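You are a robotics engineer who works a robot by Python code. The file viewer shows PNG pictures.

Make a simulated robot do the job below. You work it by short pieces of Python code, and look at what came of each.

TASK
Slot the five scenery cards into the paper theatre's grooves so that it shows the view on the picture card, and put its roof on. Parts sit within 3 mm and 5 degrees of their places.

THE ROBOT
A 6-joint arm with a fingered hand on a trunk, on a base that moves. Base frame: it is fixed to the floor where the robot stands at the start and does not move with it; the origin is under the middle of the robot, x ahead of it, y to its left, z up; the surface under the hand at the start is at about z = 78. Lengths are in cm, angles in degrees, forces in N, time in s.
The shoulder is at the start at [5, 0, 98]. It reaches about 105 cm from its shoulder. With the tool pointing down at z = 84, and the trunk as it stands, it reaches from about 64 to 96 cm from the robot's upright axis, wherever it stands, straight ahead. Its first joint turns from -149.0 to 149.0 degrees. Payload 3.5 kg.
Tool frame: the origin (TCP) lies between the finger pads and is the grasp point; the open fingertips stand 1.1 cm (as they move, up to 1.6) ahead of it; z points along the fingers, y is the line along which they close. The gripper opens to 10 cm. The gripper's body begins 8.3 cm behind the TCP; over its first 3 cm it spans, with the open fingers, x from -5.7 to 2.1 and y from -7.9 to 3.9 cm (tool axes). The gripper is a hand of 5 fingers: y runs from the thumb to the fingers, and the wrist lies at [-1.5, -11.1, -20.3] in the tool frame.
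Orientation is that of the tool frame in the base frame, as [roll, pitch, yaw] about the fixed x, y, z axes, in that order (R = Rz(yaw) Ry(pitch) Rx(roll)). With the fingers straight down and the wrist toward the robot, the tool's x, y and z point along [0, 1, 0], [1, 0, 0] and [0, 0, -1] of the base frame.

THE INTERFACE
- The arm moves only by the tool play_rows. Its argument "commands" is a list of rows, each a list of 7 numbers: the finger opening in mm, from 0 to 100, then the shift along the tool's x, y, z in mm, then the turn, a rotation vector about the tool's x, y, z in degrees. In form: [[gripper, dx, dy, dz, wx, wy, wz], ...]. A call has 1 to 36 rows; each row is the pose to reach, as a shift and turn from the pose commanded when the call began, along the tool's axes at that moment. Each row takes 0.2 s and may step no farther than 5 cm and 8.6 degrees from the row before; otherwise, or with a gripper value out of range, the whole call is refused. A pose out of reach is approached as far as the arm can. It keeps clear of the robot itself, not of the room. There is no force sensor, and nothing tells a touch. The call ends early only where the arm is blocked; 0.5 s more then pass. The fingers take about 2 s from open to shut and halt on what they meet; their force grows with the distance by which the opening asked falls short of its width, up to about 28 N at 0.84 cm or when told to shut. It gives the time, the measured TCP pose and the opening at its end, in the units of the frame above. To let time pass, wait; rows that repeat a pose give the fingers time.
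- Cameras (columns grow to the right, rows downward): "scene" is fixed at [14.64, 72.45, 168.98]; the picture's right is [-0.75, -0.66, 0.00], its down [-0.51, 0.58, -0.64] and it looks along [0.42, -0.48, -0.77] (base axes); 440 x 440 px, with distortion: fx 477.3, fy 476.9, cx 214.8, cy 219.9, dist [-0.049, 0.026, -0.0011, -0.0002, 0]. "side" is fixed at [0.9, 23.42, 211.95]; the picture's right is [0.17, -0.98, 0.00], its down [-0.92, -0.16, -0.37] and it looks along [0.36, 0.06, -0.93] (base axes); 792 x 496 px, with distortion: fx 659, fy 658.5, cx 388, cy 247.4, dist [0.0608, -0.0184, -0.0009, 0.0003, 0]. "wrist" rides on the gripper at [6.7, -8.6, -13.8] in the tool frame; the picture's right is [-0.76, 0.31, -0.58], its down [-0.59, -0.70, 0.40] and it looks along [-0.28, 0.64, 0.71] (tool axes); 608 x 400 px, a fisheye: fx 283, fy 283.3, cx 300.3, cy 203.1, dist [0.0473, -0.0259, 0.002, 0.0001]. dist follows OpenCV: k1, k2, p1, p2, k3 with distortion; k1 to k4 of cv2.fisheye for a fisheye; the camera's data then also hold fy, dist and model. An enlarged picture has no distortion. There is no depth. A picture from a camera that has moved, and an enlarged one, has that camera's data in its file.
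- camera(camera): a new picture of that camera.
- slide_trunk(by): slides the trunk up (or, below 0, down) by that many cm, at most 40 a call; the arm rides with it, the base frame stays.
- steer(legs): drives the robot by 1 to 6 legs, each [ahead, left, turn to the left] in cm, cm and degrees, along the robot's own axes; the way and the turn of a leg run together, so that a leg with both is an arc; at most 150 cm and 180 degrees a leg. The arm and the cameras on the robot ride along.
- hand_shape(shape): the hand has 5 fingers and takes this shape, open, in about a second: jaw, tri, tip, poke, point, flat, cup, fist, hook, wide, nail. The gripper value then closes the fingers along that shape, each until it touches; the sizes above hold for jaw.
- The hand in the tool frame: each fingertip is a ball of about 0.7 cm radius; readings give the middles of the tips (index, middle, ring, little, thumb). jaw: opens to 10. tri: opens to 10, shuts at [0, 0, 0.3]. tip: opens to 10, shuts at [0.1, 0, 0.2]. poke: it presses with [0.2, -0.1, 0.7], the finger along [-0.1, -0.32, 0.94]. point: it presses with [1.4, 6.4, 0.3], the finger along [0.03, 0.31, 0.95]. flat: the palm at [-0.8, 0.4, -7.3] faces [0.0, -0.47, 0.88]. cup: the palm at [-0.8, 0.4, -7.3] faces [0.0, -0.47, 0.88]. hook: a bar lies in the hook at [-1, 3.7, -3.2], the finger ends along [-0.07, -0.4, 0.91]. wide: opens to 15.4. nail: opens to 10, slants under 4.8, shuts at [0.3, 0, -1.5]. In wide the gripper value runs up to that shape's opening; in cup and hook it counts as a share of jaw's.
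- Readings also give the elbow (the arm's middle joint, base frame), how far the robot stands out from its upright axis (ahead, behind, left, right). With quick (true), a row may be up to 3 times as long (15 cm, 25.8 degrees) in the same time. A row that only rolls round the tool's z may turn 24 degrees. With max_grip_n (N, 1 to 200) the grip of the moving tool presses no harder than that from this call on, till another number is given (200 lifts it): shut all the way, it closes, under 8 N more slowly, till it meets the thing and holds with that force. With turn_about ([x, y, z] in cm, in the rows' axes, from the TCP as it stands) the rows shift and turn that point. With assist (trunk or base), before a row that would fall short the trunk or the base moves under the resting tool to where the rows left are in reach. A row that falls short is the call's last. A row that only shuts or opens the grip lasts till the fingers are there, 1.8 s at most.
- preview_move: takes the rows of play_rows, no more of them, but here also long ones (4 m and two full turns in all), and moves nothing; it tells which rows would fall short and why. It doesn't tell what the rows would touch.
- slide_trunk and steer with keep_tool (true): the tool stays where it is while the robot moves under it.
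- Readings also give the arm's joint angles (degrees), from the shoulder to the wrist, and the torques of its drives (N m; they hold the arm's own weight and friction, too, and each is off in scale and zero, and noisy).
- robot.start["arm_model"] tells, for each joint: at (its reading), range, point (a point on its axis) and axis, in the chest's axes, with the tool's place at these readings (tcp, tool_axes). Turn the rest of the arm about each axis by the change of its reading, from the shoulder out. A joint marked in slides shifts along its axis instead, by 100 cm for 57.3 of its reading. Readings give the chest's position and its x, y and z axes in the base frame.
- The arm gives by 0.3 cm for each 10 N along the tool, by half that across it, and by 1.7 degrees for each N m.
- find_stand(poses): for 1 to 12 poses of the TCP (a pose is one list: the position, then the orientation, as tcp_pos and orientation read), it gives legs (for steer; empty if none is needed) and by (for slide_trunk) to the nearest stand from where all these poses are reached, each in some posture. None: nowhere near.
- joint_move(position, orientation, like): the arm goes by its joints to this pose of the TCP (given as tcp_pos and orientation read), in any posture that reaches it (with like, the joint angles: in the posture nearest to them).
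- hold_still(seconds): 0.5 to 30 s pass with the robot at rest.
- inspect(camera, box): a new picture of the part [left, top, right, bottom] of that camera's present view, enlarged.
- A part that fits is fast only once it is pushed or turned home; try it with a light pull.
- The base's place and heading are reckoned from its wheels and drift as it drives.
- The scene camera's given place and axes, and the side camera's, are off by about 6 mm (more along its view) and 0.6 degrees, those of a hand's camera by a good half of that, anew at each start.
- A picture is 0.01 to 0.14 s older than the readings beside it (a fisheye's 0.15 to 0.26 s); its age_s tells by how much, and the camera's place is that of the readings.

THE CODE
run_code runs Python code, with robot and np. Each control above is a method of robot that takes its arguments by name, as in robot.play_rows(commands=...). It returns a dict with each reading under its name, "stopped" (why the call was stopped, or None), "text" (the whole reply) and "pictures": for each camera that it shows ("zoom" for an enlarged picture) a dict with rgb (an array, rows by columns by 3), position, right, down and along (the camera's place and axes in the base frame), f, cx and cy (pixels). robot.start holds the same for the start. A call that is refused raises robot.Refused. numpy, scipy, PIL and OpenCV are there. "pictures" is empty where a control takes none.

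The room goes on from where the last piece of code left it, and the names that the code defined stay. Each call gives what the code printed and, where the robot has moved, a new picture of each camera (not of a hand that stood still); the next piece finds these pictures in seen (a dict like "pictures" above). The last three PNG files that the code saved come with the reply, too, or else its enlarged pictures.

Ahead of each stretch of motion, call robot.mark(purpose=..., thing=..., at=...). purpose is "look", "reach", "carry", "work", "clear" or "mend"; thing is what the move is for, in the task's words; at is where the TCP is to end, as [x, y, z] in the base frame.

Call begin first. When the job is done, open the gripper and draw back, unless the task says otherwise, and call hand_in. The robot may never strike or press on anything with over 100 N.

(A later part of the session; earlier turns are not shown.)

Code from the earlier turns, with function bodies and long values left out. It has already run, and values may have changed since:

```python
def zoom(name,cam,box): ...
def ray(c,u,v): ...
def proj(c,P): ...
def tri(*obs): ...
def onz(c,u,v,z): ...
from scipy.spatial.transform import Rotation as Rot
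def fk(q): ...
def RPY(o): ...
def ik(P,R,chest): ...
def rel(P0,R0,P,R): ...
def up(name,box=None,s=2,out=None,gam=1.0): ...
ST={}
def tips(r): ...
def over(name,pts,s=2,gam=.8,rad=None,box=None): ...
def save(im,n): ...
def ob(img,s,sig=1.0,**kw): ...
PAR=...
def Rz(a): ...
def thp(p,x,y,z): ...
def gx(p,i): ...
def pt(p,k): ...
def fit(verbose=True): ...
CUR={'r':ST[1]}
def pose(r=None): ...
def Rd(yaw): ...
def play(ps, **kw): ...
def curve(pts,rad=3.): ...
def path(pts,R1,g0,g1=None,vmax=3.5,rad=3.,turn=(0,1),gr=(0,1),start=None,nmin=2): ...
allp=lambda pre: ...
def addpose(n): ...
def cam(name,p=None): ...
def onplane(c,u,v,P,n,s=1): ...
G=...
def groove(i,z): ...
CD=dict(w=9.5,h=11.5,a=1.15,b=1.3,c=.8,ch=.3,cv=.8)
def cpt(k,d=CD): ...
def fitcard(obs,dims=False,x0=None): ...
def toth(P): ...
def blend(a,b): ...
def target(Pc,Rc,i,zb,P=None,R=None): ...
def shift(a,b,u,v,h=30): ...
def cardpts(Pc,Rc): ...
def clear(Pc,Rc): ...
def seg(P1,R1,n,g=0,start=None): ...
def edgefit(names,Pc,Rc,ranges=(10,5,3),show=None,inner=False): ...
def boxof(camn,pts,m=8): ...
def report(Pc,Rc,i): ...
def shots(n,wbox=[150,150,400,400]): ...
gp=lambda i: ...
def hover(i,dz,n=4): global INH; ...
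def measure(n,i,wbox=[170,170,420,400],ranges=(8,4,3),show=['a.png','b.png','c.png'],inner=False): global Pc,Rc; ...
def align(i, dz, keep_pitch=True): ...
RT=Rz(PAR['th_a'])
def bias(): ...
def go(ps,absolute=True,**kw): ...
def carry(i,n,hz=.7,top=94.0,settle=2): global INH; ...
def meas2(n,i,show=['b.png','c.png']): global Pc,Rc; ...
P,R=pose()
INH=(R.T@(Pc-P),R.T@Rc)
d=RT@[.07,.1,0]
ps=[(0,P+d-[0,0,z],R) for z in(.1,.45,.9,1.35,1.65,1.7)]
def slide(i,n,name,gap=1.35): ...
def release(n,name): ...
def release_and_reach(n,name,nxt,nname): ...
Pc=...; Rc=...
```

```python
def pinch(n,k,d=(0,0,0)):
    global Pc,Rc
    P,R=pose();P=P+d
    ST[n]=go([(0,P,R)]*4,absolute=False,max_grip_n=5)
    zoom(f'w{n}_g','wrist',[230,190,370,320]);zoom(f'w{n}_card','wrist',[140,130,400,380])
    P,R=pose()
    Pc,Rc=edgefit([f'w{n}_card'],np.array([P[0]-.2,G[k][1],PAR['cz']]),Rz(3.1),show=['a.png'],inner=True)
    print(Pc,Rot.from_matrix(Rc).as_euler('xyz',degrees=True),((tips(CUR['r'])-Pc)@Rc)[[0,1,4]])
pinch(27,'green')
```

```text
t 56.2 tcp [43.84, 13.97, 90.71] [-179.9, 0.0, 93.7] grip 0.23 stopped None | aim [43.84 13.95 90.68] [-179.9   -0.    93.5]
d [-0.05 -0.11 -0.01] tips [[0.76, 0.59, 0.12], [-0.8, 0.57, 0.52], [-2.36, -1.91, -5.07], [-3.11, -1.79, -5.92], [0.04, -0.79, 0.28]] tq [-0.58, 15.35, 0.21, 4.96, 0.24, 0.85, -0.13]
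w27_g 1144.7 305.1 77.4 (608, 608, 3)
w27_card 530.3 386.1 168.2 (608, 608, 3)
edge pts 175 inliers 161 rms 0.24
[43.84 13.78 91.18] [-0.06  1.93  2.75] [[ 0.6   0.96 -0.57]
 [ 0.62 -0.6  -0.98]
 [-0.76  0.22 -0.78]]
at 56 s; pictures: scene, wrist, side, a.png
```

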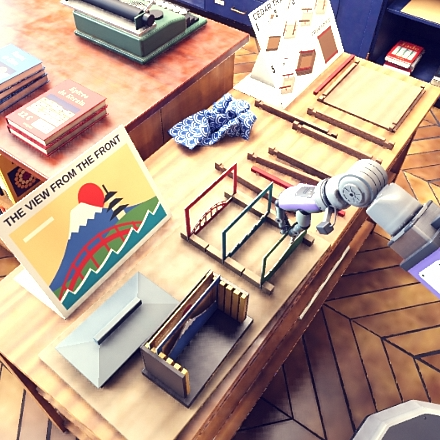

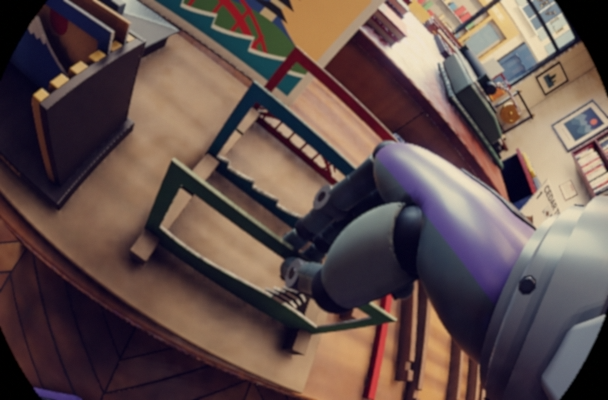

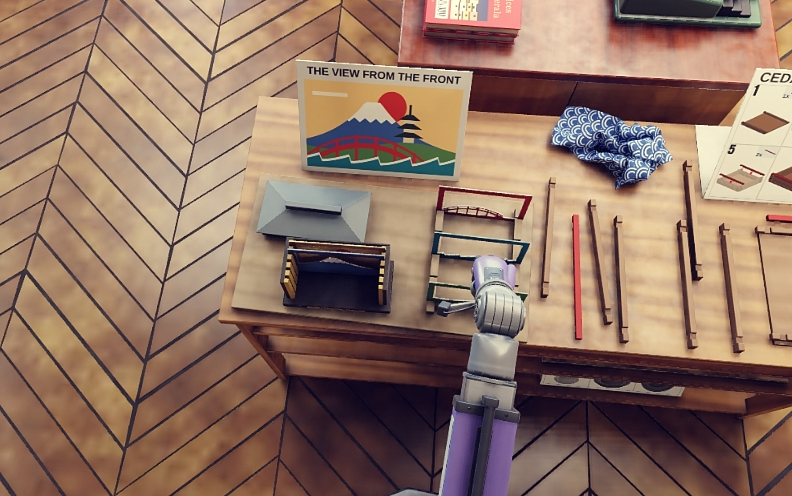

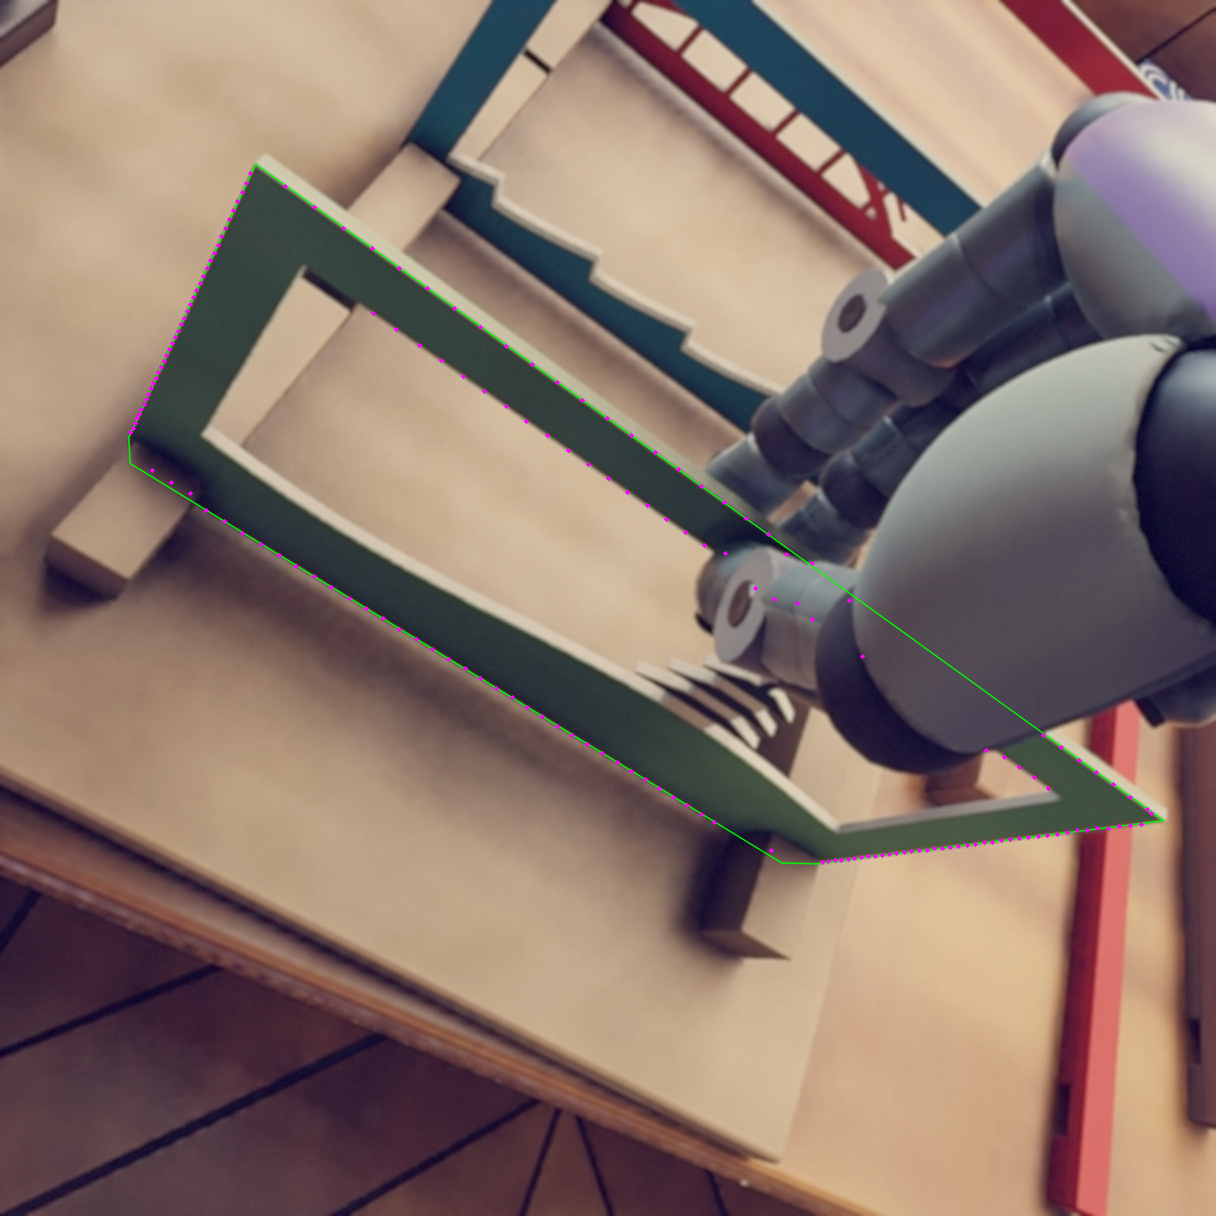

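```python
robot.mark(purpose='carry',thing='pagoda scenery card',at=list(groove(2,93.3)))
carry(2,28,top=93.6)
meas2(28,2)
```

```text
21
t 60.6 tcp [43.96, 42.35, 102.34] [178.2, 0.2, 96.3] grip 0.0 stopped None | aim [ 43.99  42.38 102.46] [178.17  -0.03  96.8 ]
d [-0.02 -0.07  0.11] tips [[0.76, 0.59, 0.12], [-0.78, 0.46, 0.39], [-2.28, -1.81, -5.28], [-3.24, -1.68, -6.18], [0.02, -0.93, 0.42]] tq [-0.73, 18.64, 0.24, 9.23, -0.04, 0.89, -0.18]
w28_card 530.3 386.1 168.2 (608, 608, 3)
c28_card 1485.6 291.5 -47.1 (440, 440, 3)
s28_card 2525.4 598.5 219.9 (498, 792, 3)
edge pts 170 inliers 132 rms 0.42
wrist vs groove: roll,pitch,yaw [-1.34  0.55 -6.08] bL [ 1.79  9.46 -1.01] bR [-0.17 -8.94 -0.58] top [ 0.95  0.52 10.9 ]
tips in card [[-0.34, 0.4, 0.81], [-0.29, -1.13, 0.51], [-1.75, -0.5, 0.43]]
edge pts 359 inliers 158 rms 0.51
fixed vs groove: roll,pitch,yaw [-1.07 -0.71 -3.76] bL [ 1.41  9.4  -0.59] bR [ 0.19 -9.07 -0.25] top [ 0.67  0.39 11.27]
tips in card [[-0.04, 0.57, 0.44], [-0.05, -0.97, 0.14], [-1.5, -0.27, 0.1]]
at 61 s; pictures: scene, wrist, side, a.png, b.png, c.png
```

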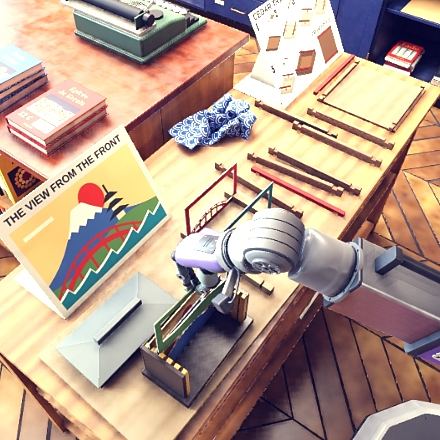

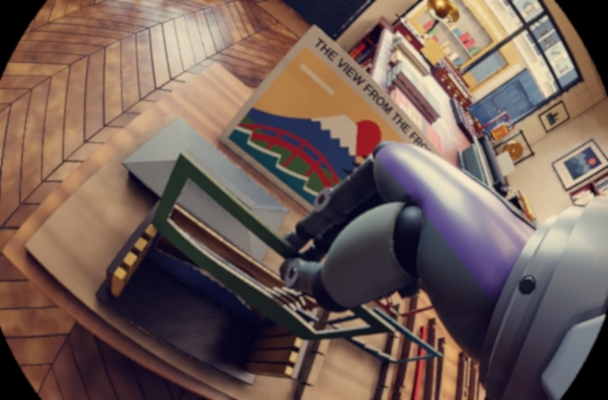

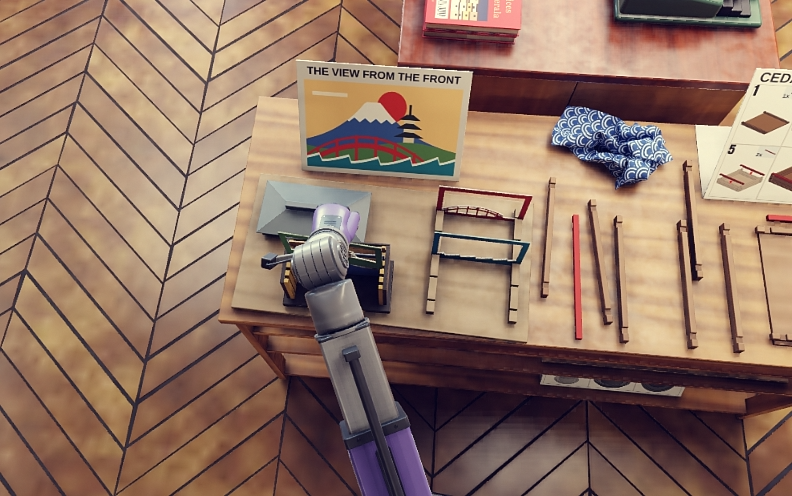

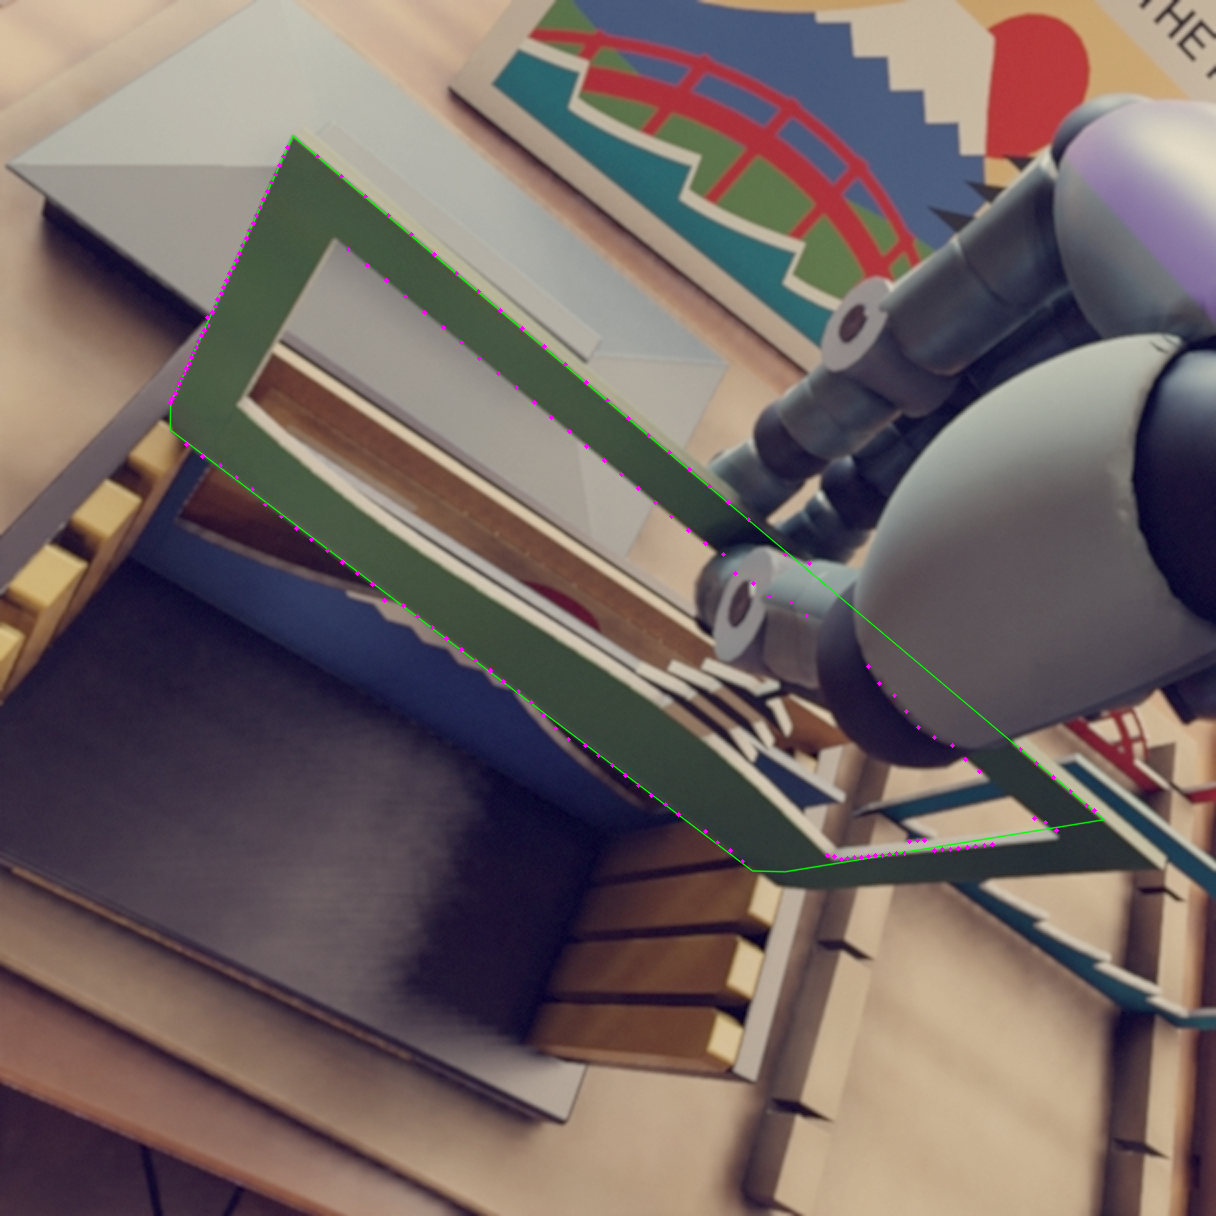

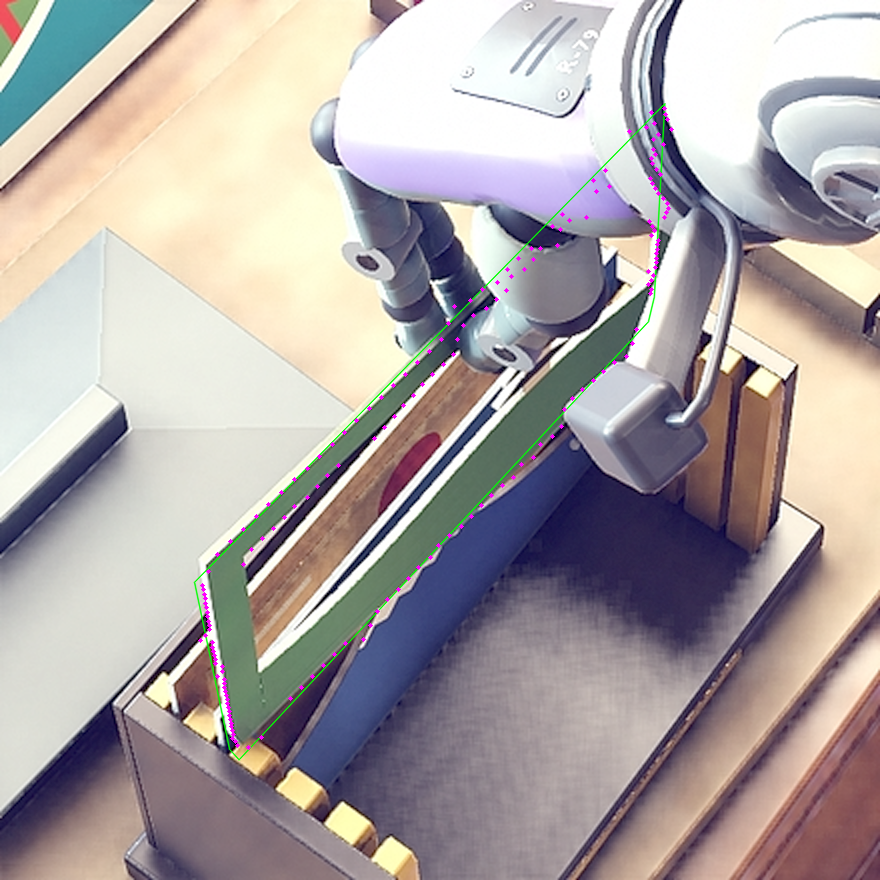

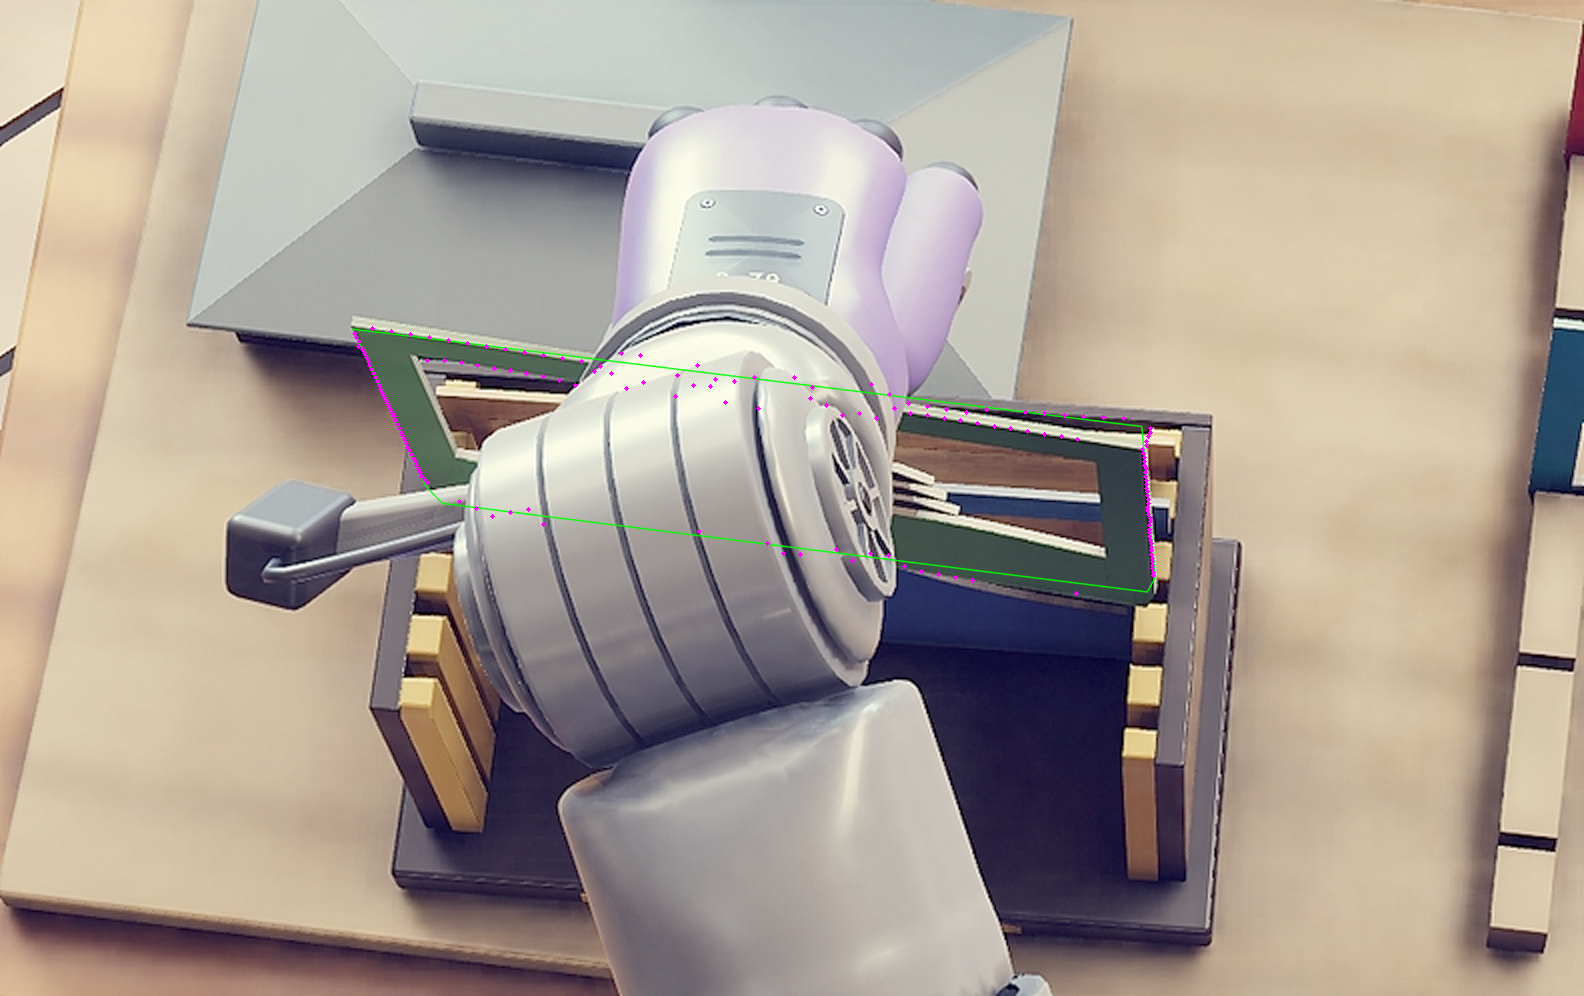

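```python
Pc,Rc=fitcard([('w28_card',2,dict(TL=(293,136),TR=(1161,868),iTL=(334,239),iTR=(1058,838),bL=(171,430),bR=(779,886))),
('s28_card',2,dict(TL=(351,326),TR=(1147,449),iTL=(410,356),iTR=(1098,463),bR=(1146,605))),('c28_card',2,dict(TL=(206,568),bL=(243,751)))]);report(Pc,Rc,2)
pw,rw=edgefit(['w28_card'],Pc,Rc,ranges=(4,3),inner=True,show=['a.png']);report(pw,rw,2)
Pc,Rc=edgefit(['c28_card','s28_card'],Pc,Rc,ranges=(4,3),inner=True,show=['b.png','c.png']);report(Pc,Rc,2)
```

```text
card [ 43.89  42.35 102.69  -0.49  -1.67   0.46] rms 0.8033416492963874
bL [ 0.31 -2.5 ]
vs groove: roll,pitch,yaw [-0.49 -1.67 -5.39] bL [1.21 9.3  0.39] bR [-0.54 -9.13  0.55] top [ 0.01  0.22 12.16]
tips in card [[0.57, 0.82, -0.47], [0.6, -0.72, -0.75], [-0.87, -0.07, -0.78]]
edge pts 182 inliers 163 rms 0.39
vs groove: roll,pitch,yaw [-0.52 -1.48 -5.51] bL [1.18 9.31 0.39] bR [-0.6  -9.11  0.56] top [ 0.    0.24 12.17]
tips in card [[0.57, 0.8, -0.47], [0.61, -0.74, -0.75], [-0.86, -0.09, -0.79]]
edge pts 350 inliers 264 rms 0.38
vs groove: roll,pitch,yaw [-0.51 -1.56 -5.51] bL [1.26 9.32 0.41] bR [-0.53 -9.11  0.58] top [ 0.06  0.24 12.19]
tips in card [[0.52, 0.8, -0.49], [0.55, -0.75, -0.77], [-0.92, -0.09, -0.8]]
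at 61 s; pictures: a.png, b.png, c.png
```

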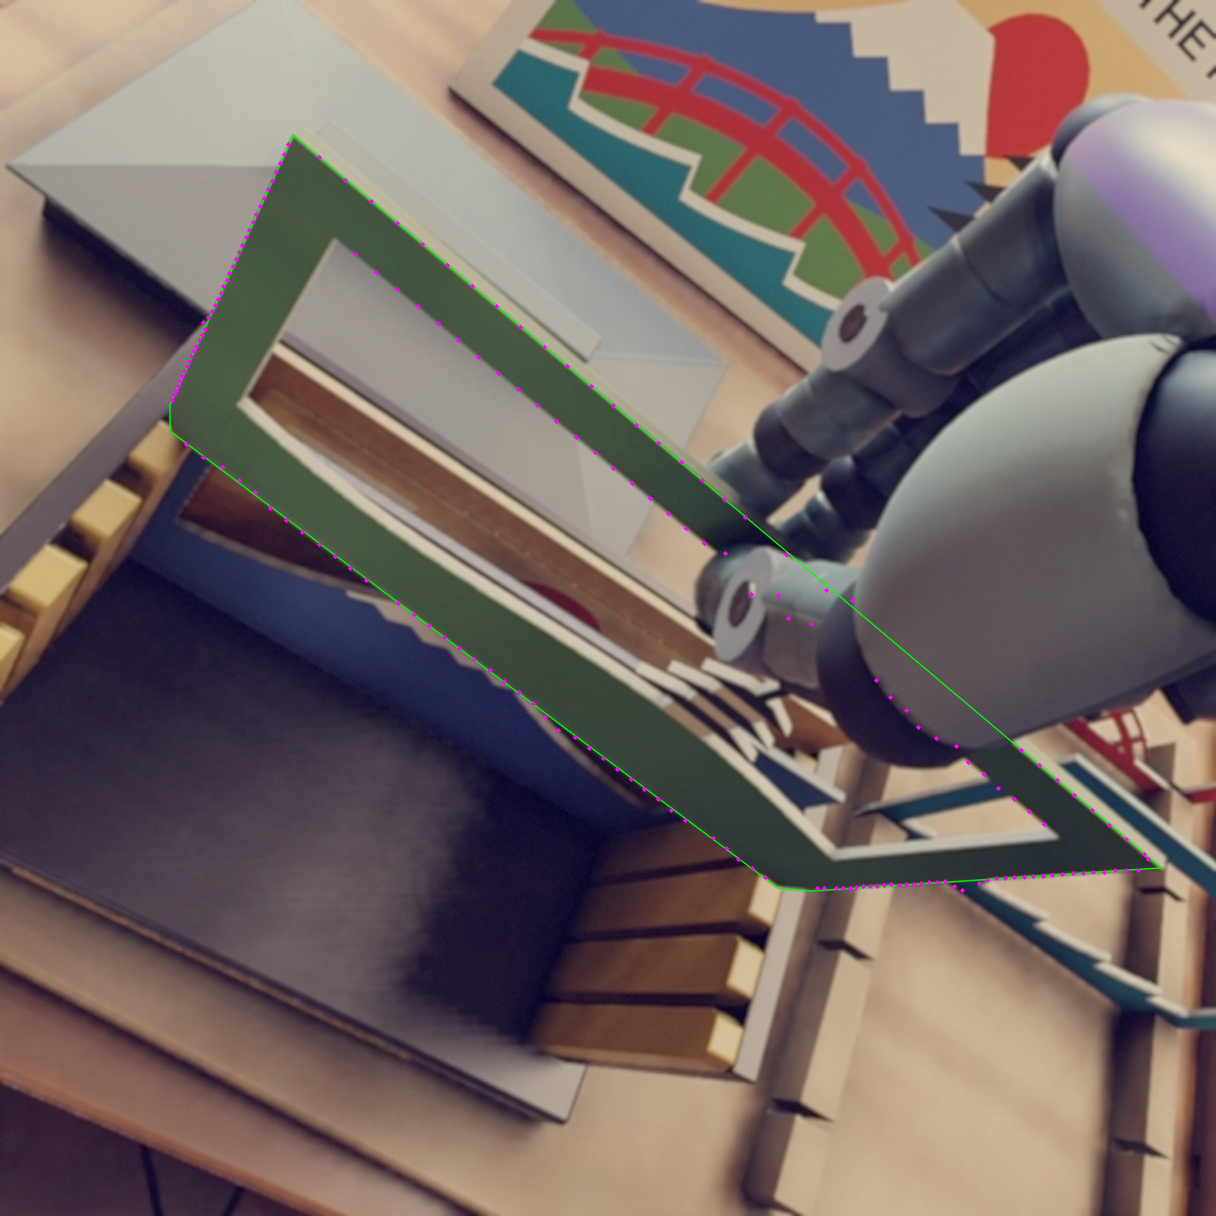

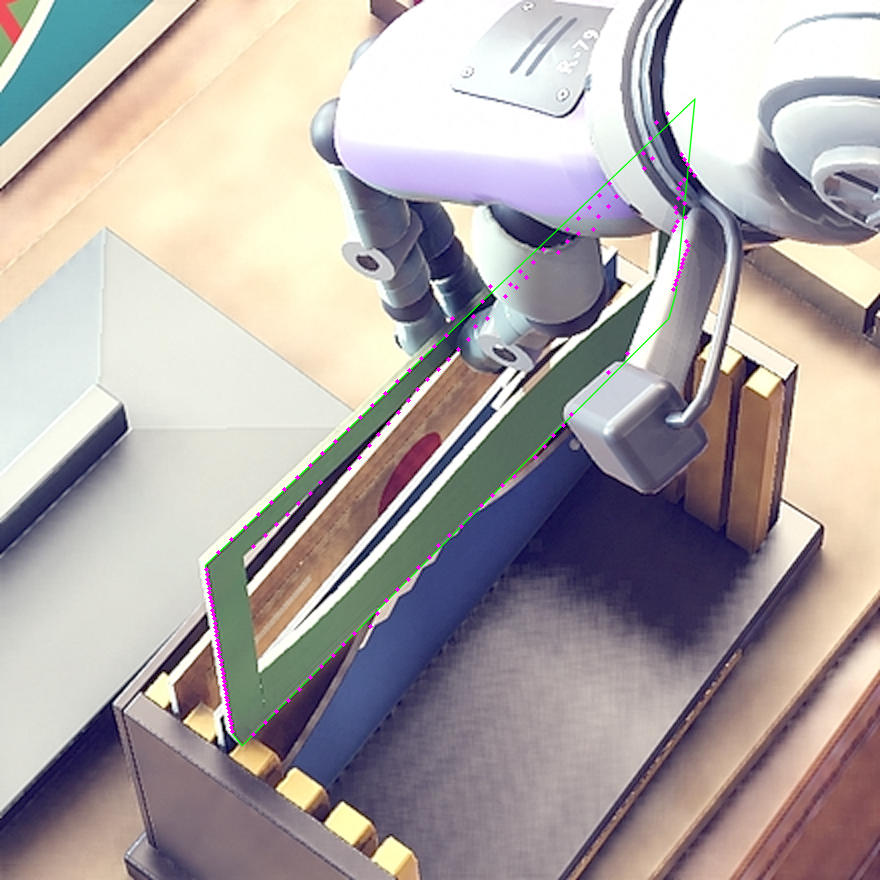

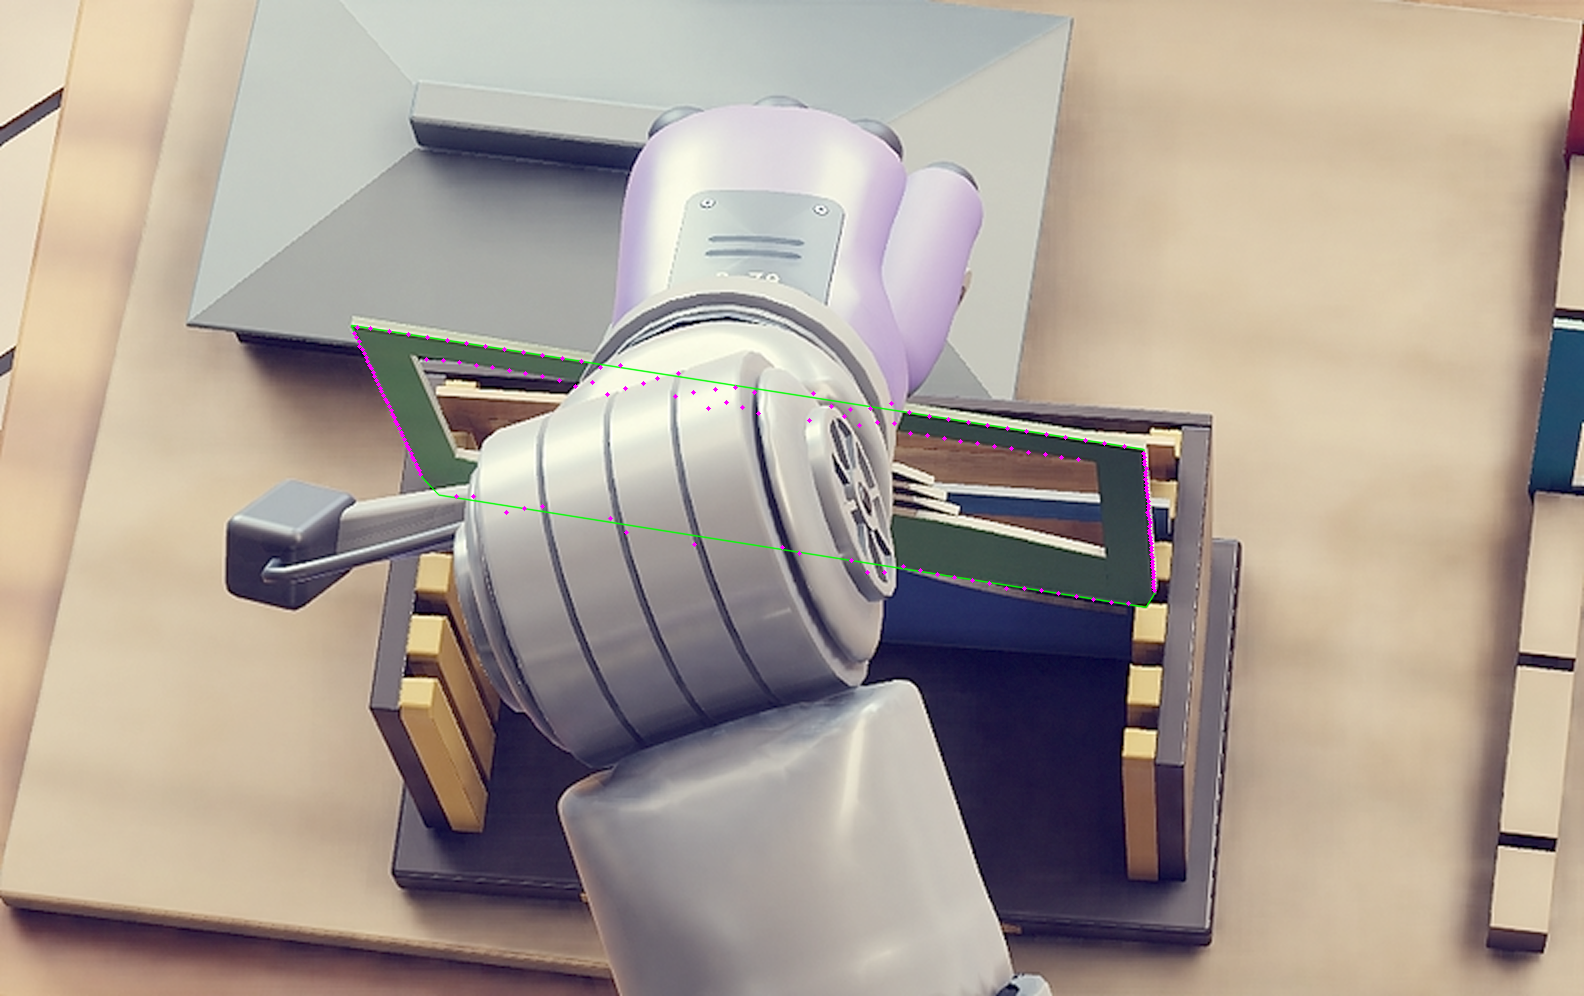

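```python
def square(i,n,dz=.4,k=4):
    global INH
    P,R=pose();INH=(R.T@(Pc-P),R.T@Rc)
    Pt,Rt=target(Pc,Rc,i,PAR['th_z']+dz);ps=seg(Pt,Rt,k);ps+=ps[-1:]
    ST[n]=go(ps,absolute=False)
square(2,29)
meas2(29,2)
```

```text
t 61.7 tcp [43.98, 41.98, 102.27] [179.1, -0.6, 102.1] grip 0.0 stopped None | aim [ 43.92  42.11 102.25] [179.7   -0.47 101.81]
d [-0.08  0.06  0.09] tips [[0.76, 0.59, 0.12], [-0.83, 0.55, 0.63], [-2.28, -1.81, -5.28], [-3.24, -1.68, -6.18], [0.0, -0.75, 0.29]] tq [-0.86, 18.53, 0.28, 8.64, 0.05, 0.9, -0.18]
w29_card 530.3 386.1 168.2 (608, 608, 3)
c29_card 1485.6 291.5 -47.1 (440, 440, 3)
s29_card 2525.4 598.5 219.9 (498, 792, 3)
edge pts 182 inliers 162 rms 0.43
wrist vs groove: roll,pitch,yaw [ 0.13 -0.71  0.35] bL [0.22 9.22 0.52] bR [ 0.33 -9.29  0.47] top [ 0.13 -0.06 12.19]
tips in card [[0.43, 0.72, -0.56], [0.55, -0.86, -1.09], [-0.82, -0.17, -0.74]]
edge pts 322 inliers 251 rms 0.38
fixed vs groove: roll,pitch,yaw [ 0.12 -0.78  0.68] bL [0.06 9.21 0.52] bR [ 0.28 -9.3   0.48] top [ 0.01 -0.07 12.19]
tips in card [[0.55, 0.73, -0.57], [0.67, -0.85, -1.09], [-0.71, -0.16, -0.75]]
at 62 s; pictures: scene, wrist, side, a.png, b.png, c.png
```

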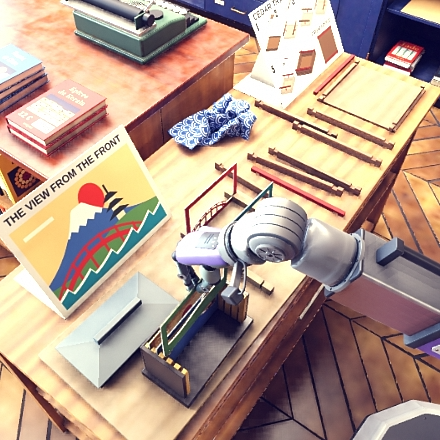

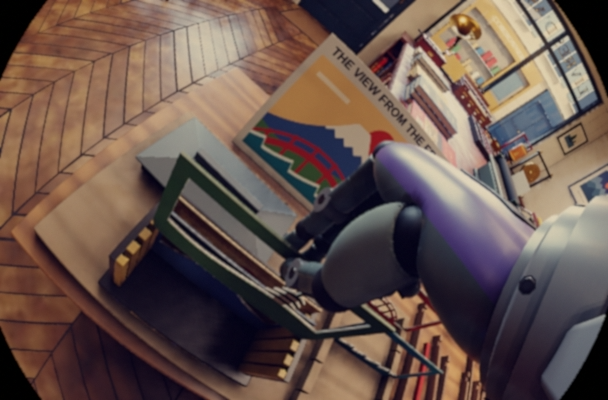

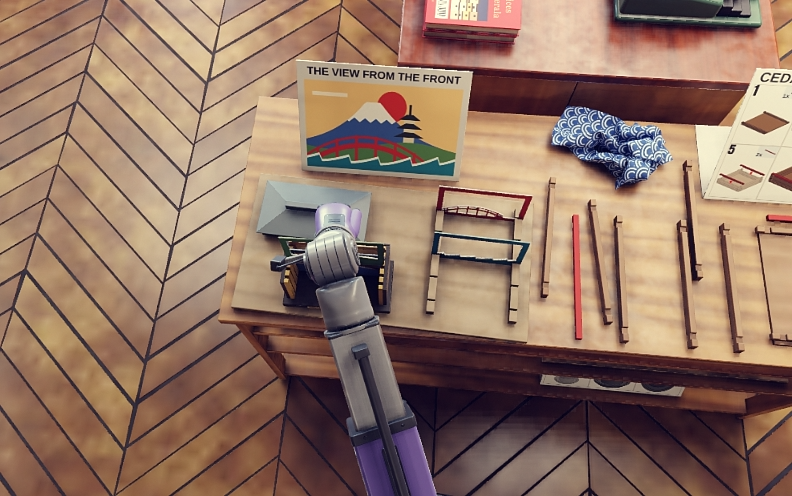

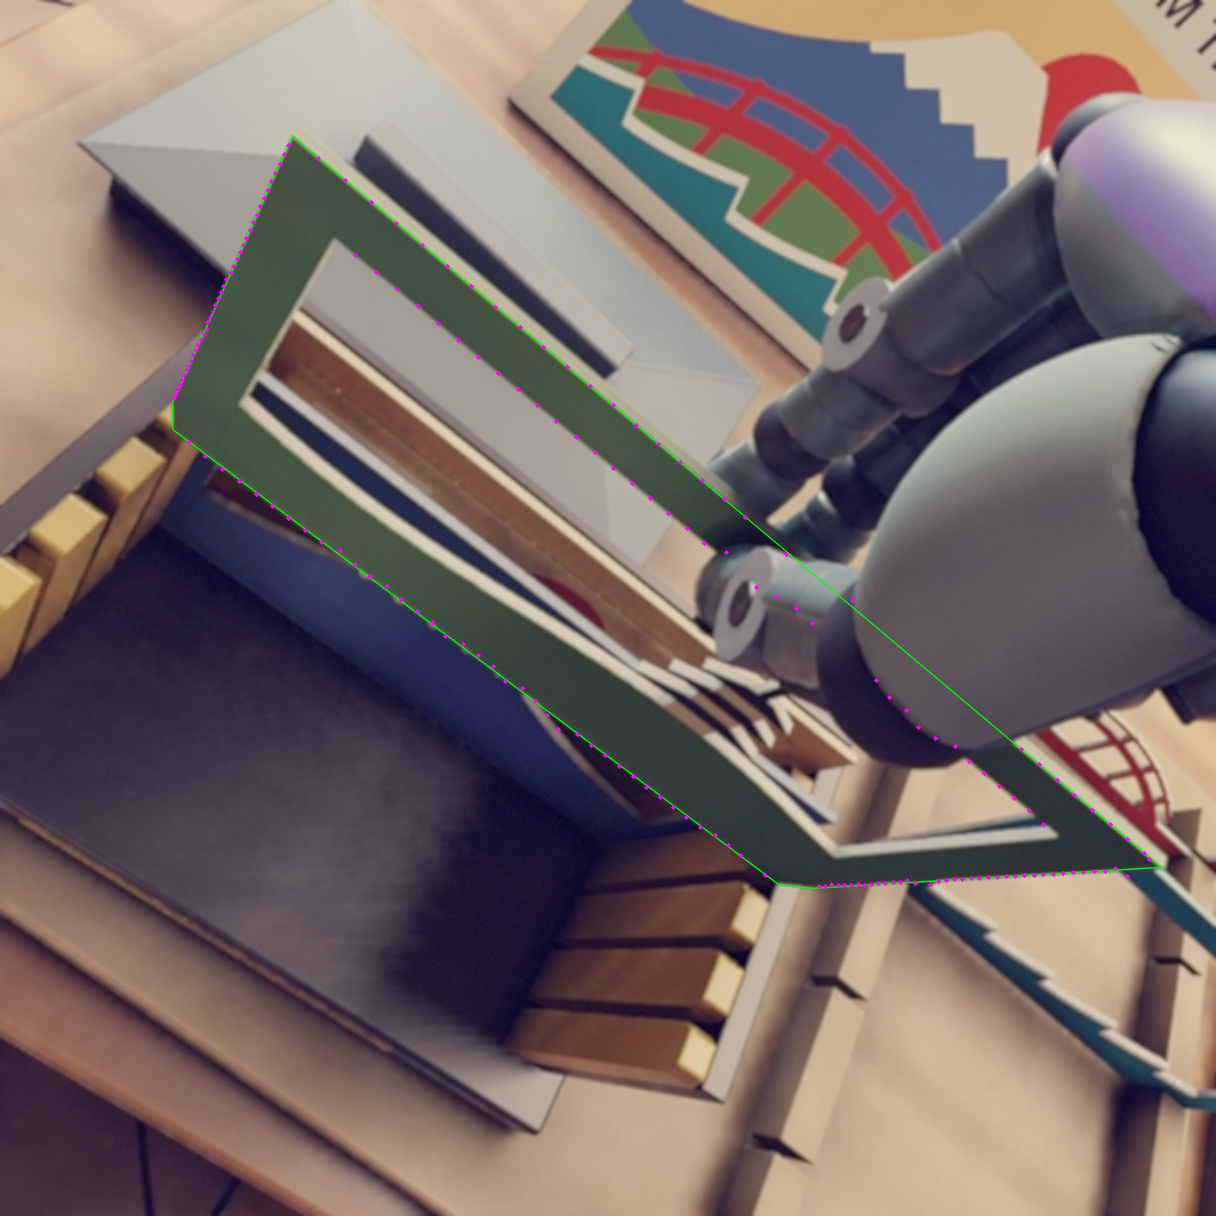

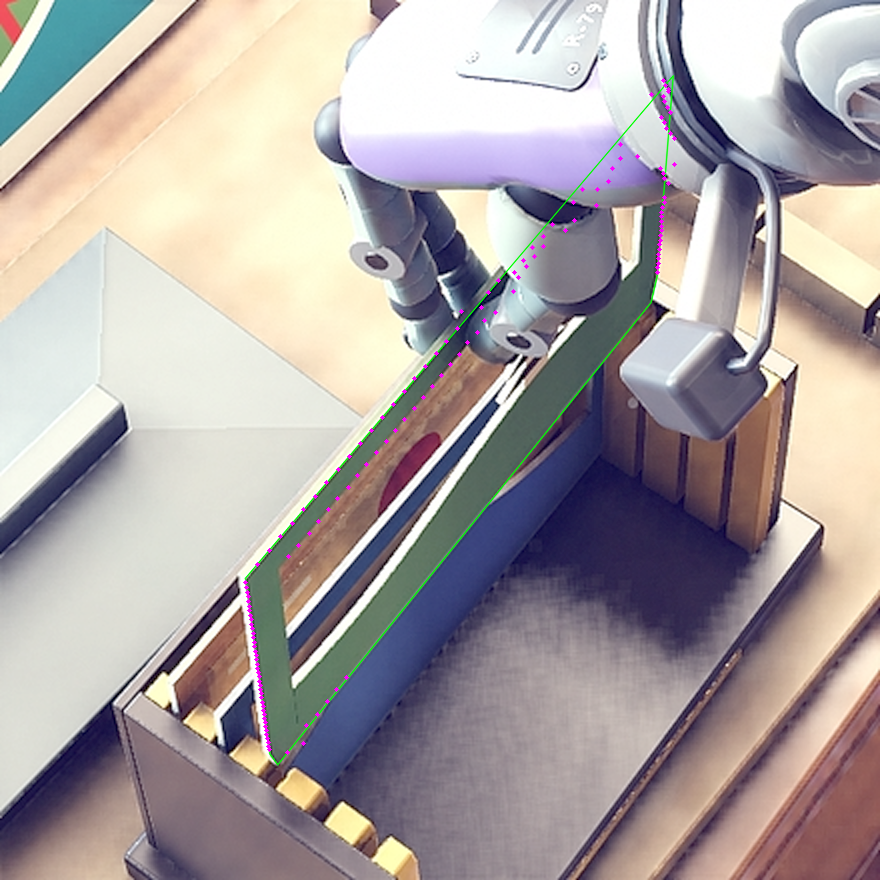

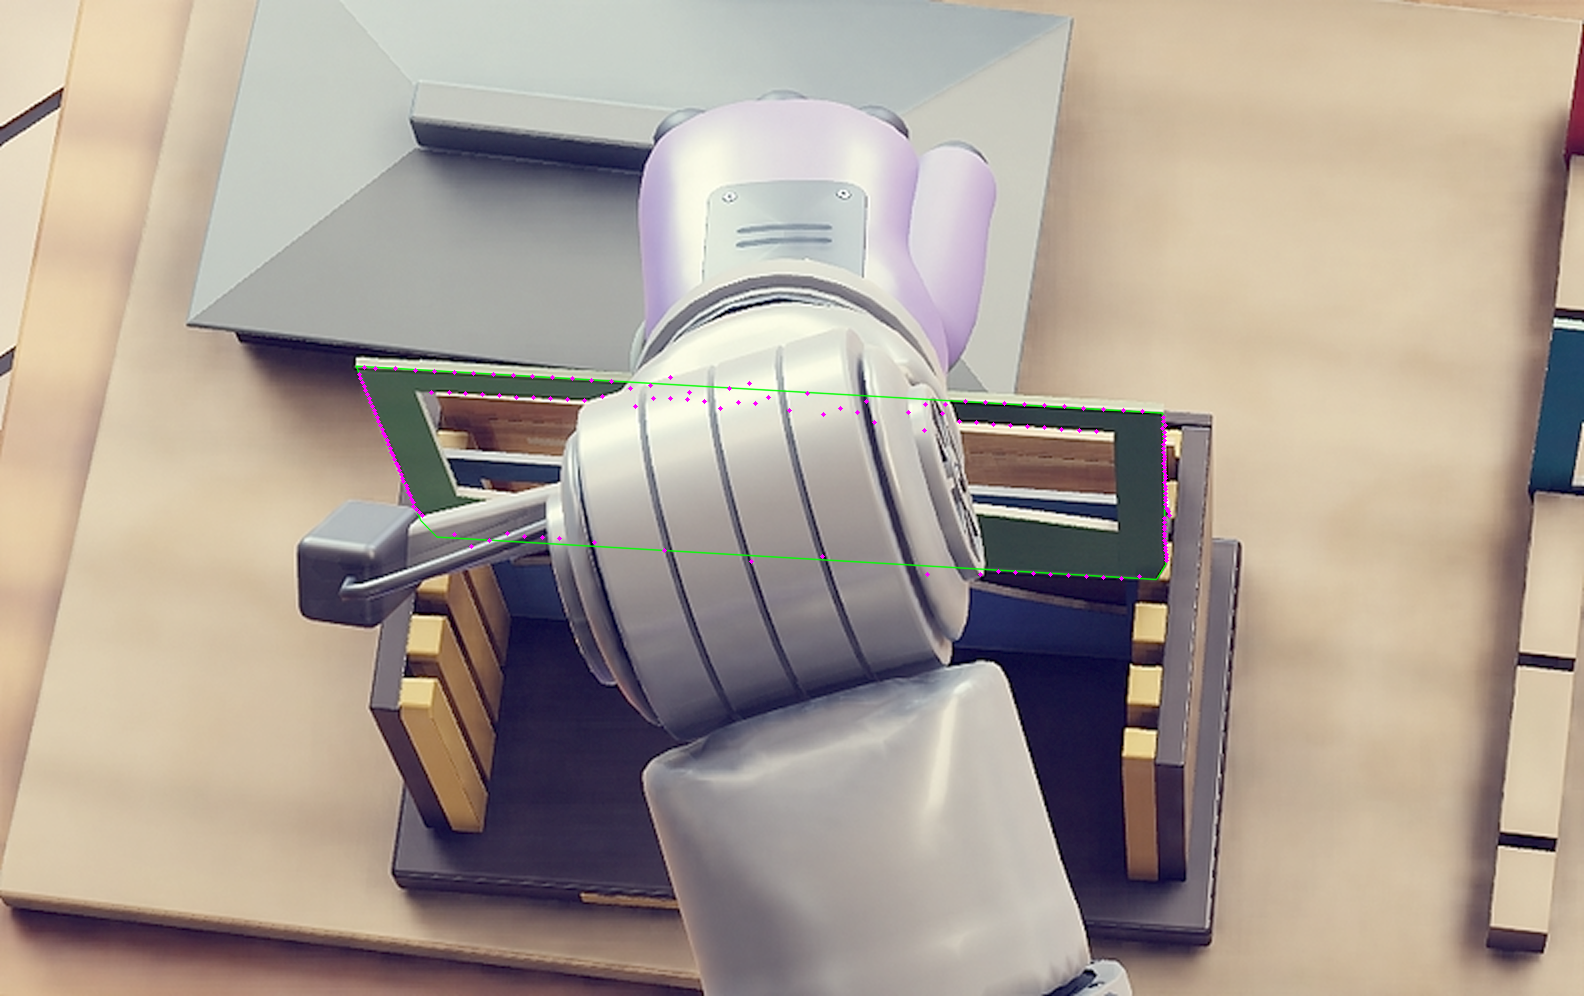

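```python
def enter(i,n,xb=-.03):
    global INH
    P,R=pose();INH=(R.T@(Pc-P),R.T@Rc)
    zb=toth(Pc+Rc@[0,0,-CD['h']])[0][2]-PAR['th_z']
    Pt,Rt=align(i,zb);Pt=Pt+RT@[xb,0,0]
    ps=[(0,Pt-[0,0,z],Rt) for z in(0,.1,.45,.9,1.4,1.75,1.85)]
    ST[n]=go(ps,absolute=False)
enter(2,30)
meas2(30,2,show=None);up('s30_card',[150,130,640,380],3,'a.png',.8);up('w30_card',None,2,'b.png',.7);
```

```text
t 63.6 tcp [43.71, 42.08, 100.53] [179.2, -0.6, 101.5] grip 0.0 stopped None | aim [ 43.77  42.03 100.42] [179.11  -0.48 101.41]
d [-0.03  0.01 -0.02] tips [[0.76, 0.59, 0.12], [-0.83, 0.55, 0.63], [-2.28, -1.81, -5.28], [-3.24, -1.68, -6.18], [0.0, -0.75, 0.29]] tq [-1.05, 17.91, 0.38, 8.18, -0.06, 0.95, -0.21]
w30_card 530.3 386.1 168.2 (608, 608, 3)
c30_card 1485.6 291.5 -47.1 (440, 440, 3)
s30_card 2525.4 598.5 219.9 (498, 792, 3)
edge pts 183 inliers 158 rms 0.43
wrist vs groove: roll,pitch,yaw [ 0.11 -0.97 -0.16] bL [ 0.06  9.22 -1.21] bR [ 0.01 -9.29 -1.25] top [-0.16 -0.06 10.46]
tips in card [[0.46, 0.84, -0.58], [0.58, -0.74, -1.1], [-0.79, -0.05, -0.75]]
edge pts 319 inliers 237 rms 0.33
fixed vs groove: roll,pitch,yaw [ 0.03 -1.08 -0.06] bL [-0.02  9.28 -1.33] bR [-0.04 -9.23 -1.34] top [-0.25  0.02 10.36]
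tips in card [[0.56, 0.76, -0.47], [0.67, -0.82, -1.0], [-0.7, -0.12, -0.65]]
at 64 s; pictures: scene, wrist, side, a.png, b.png
```

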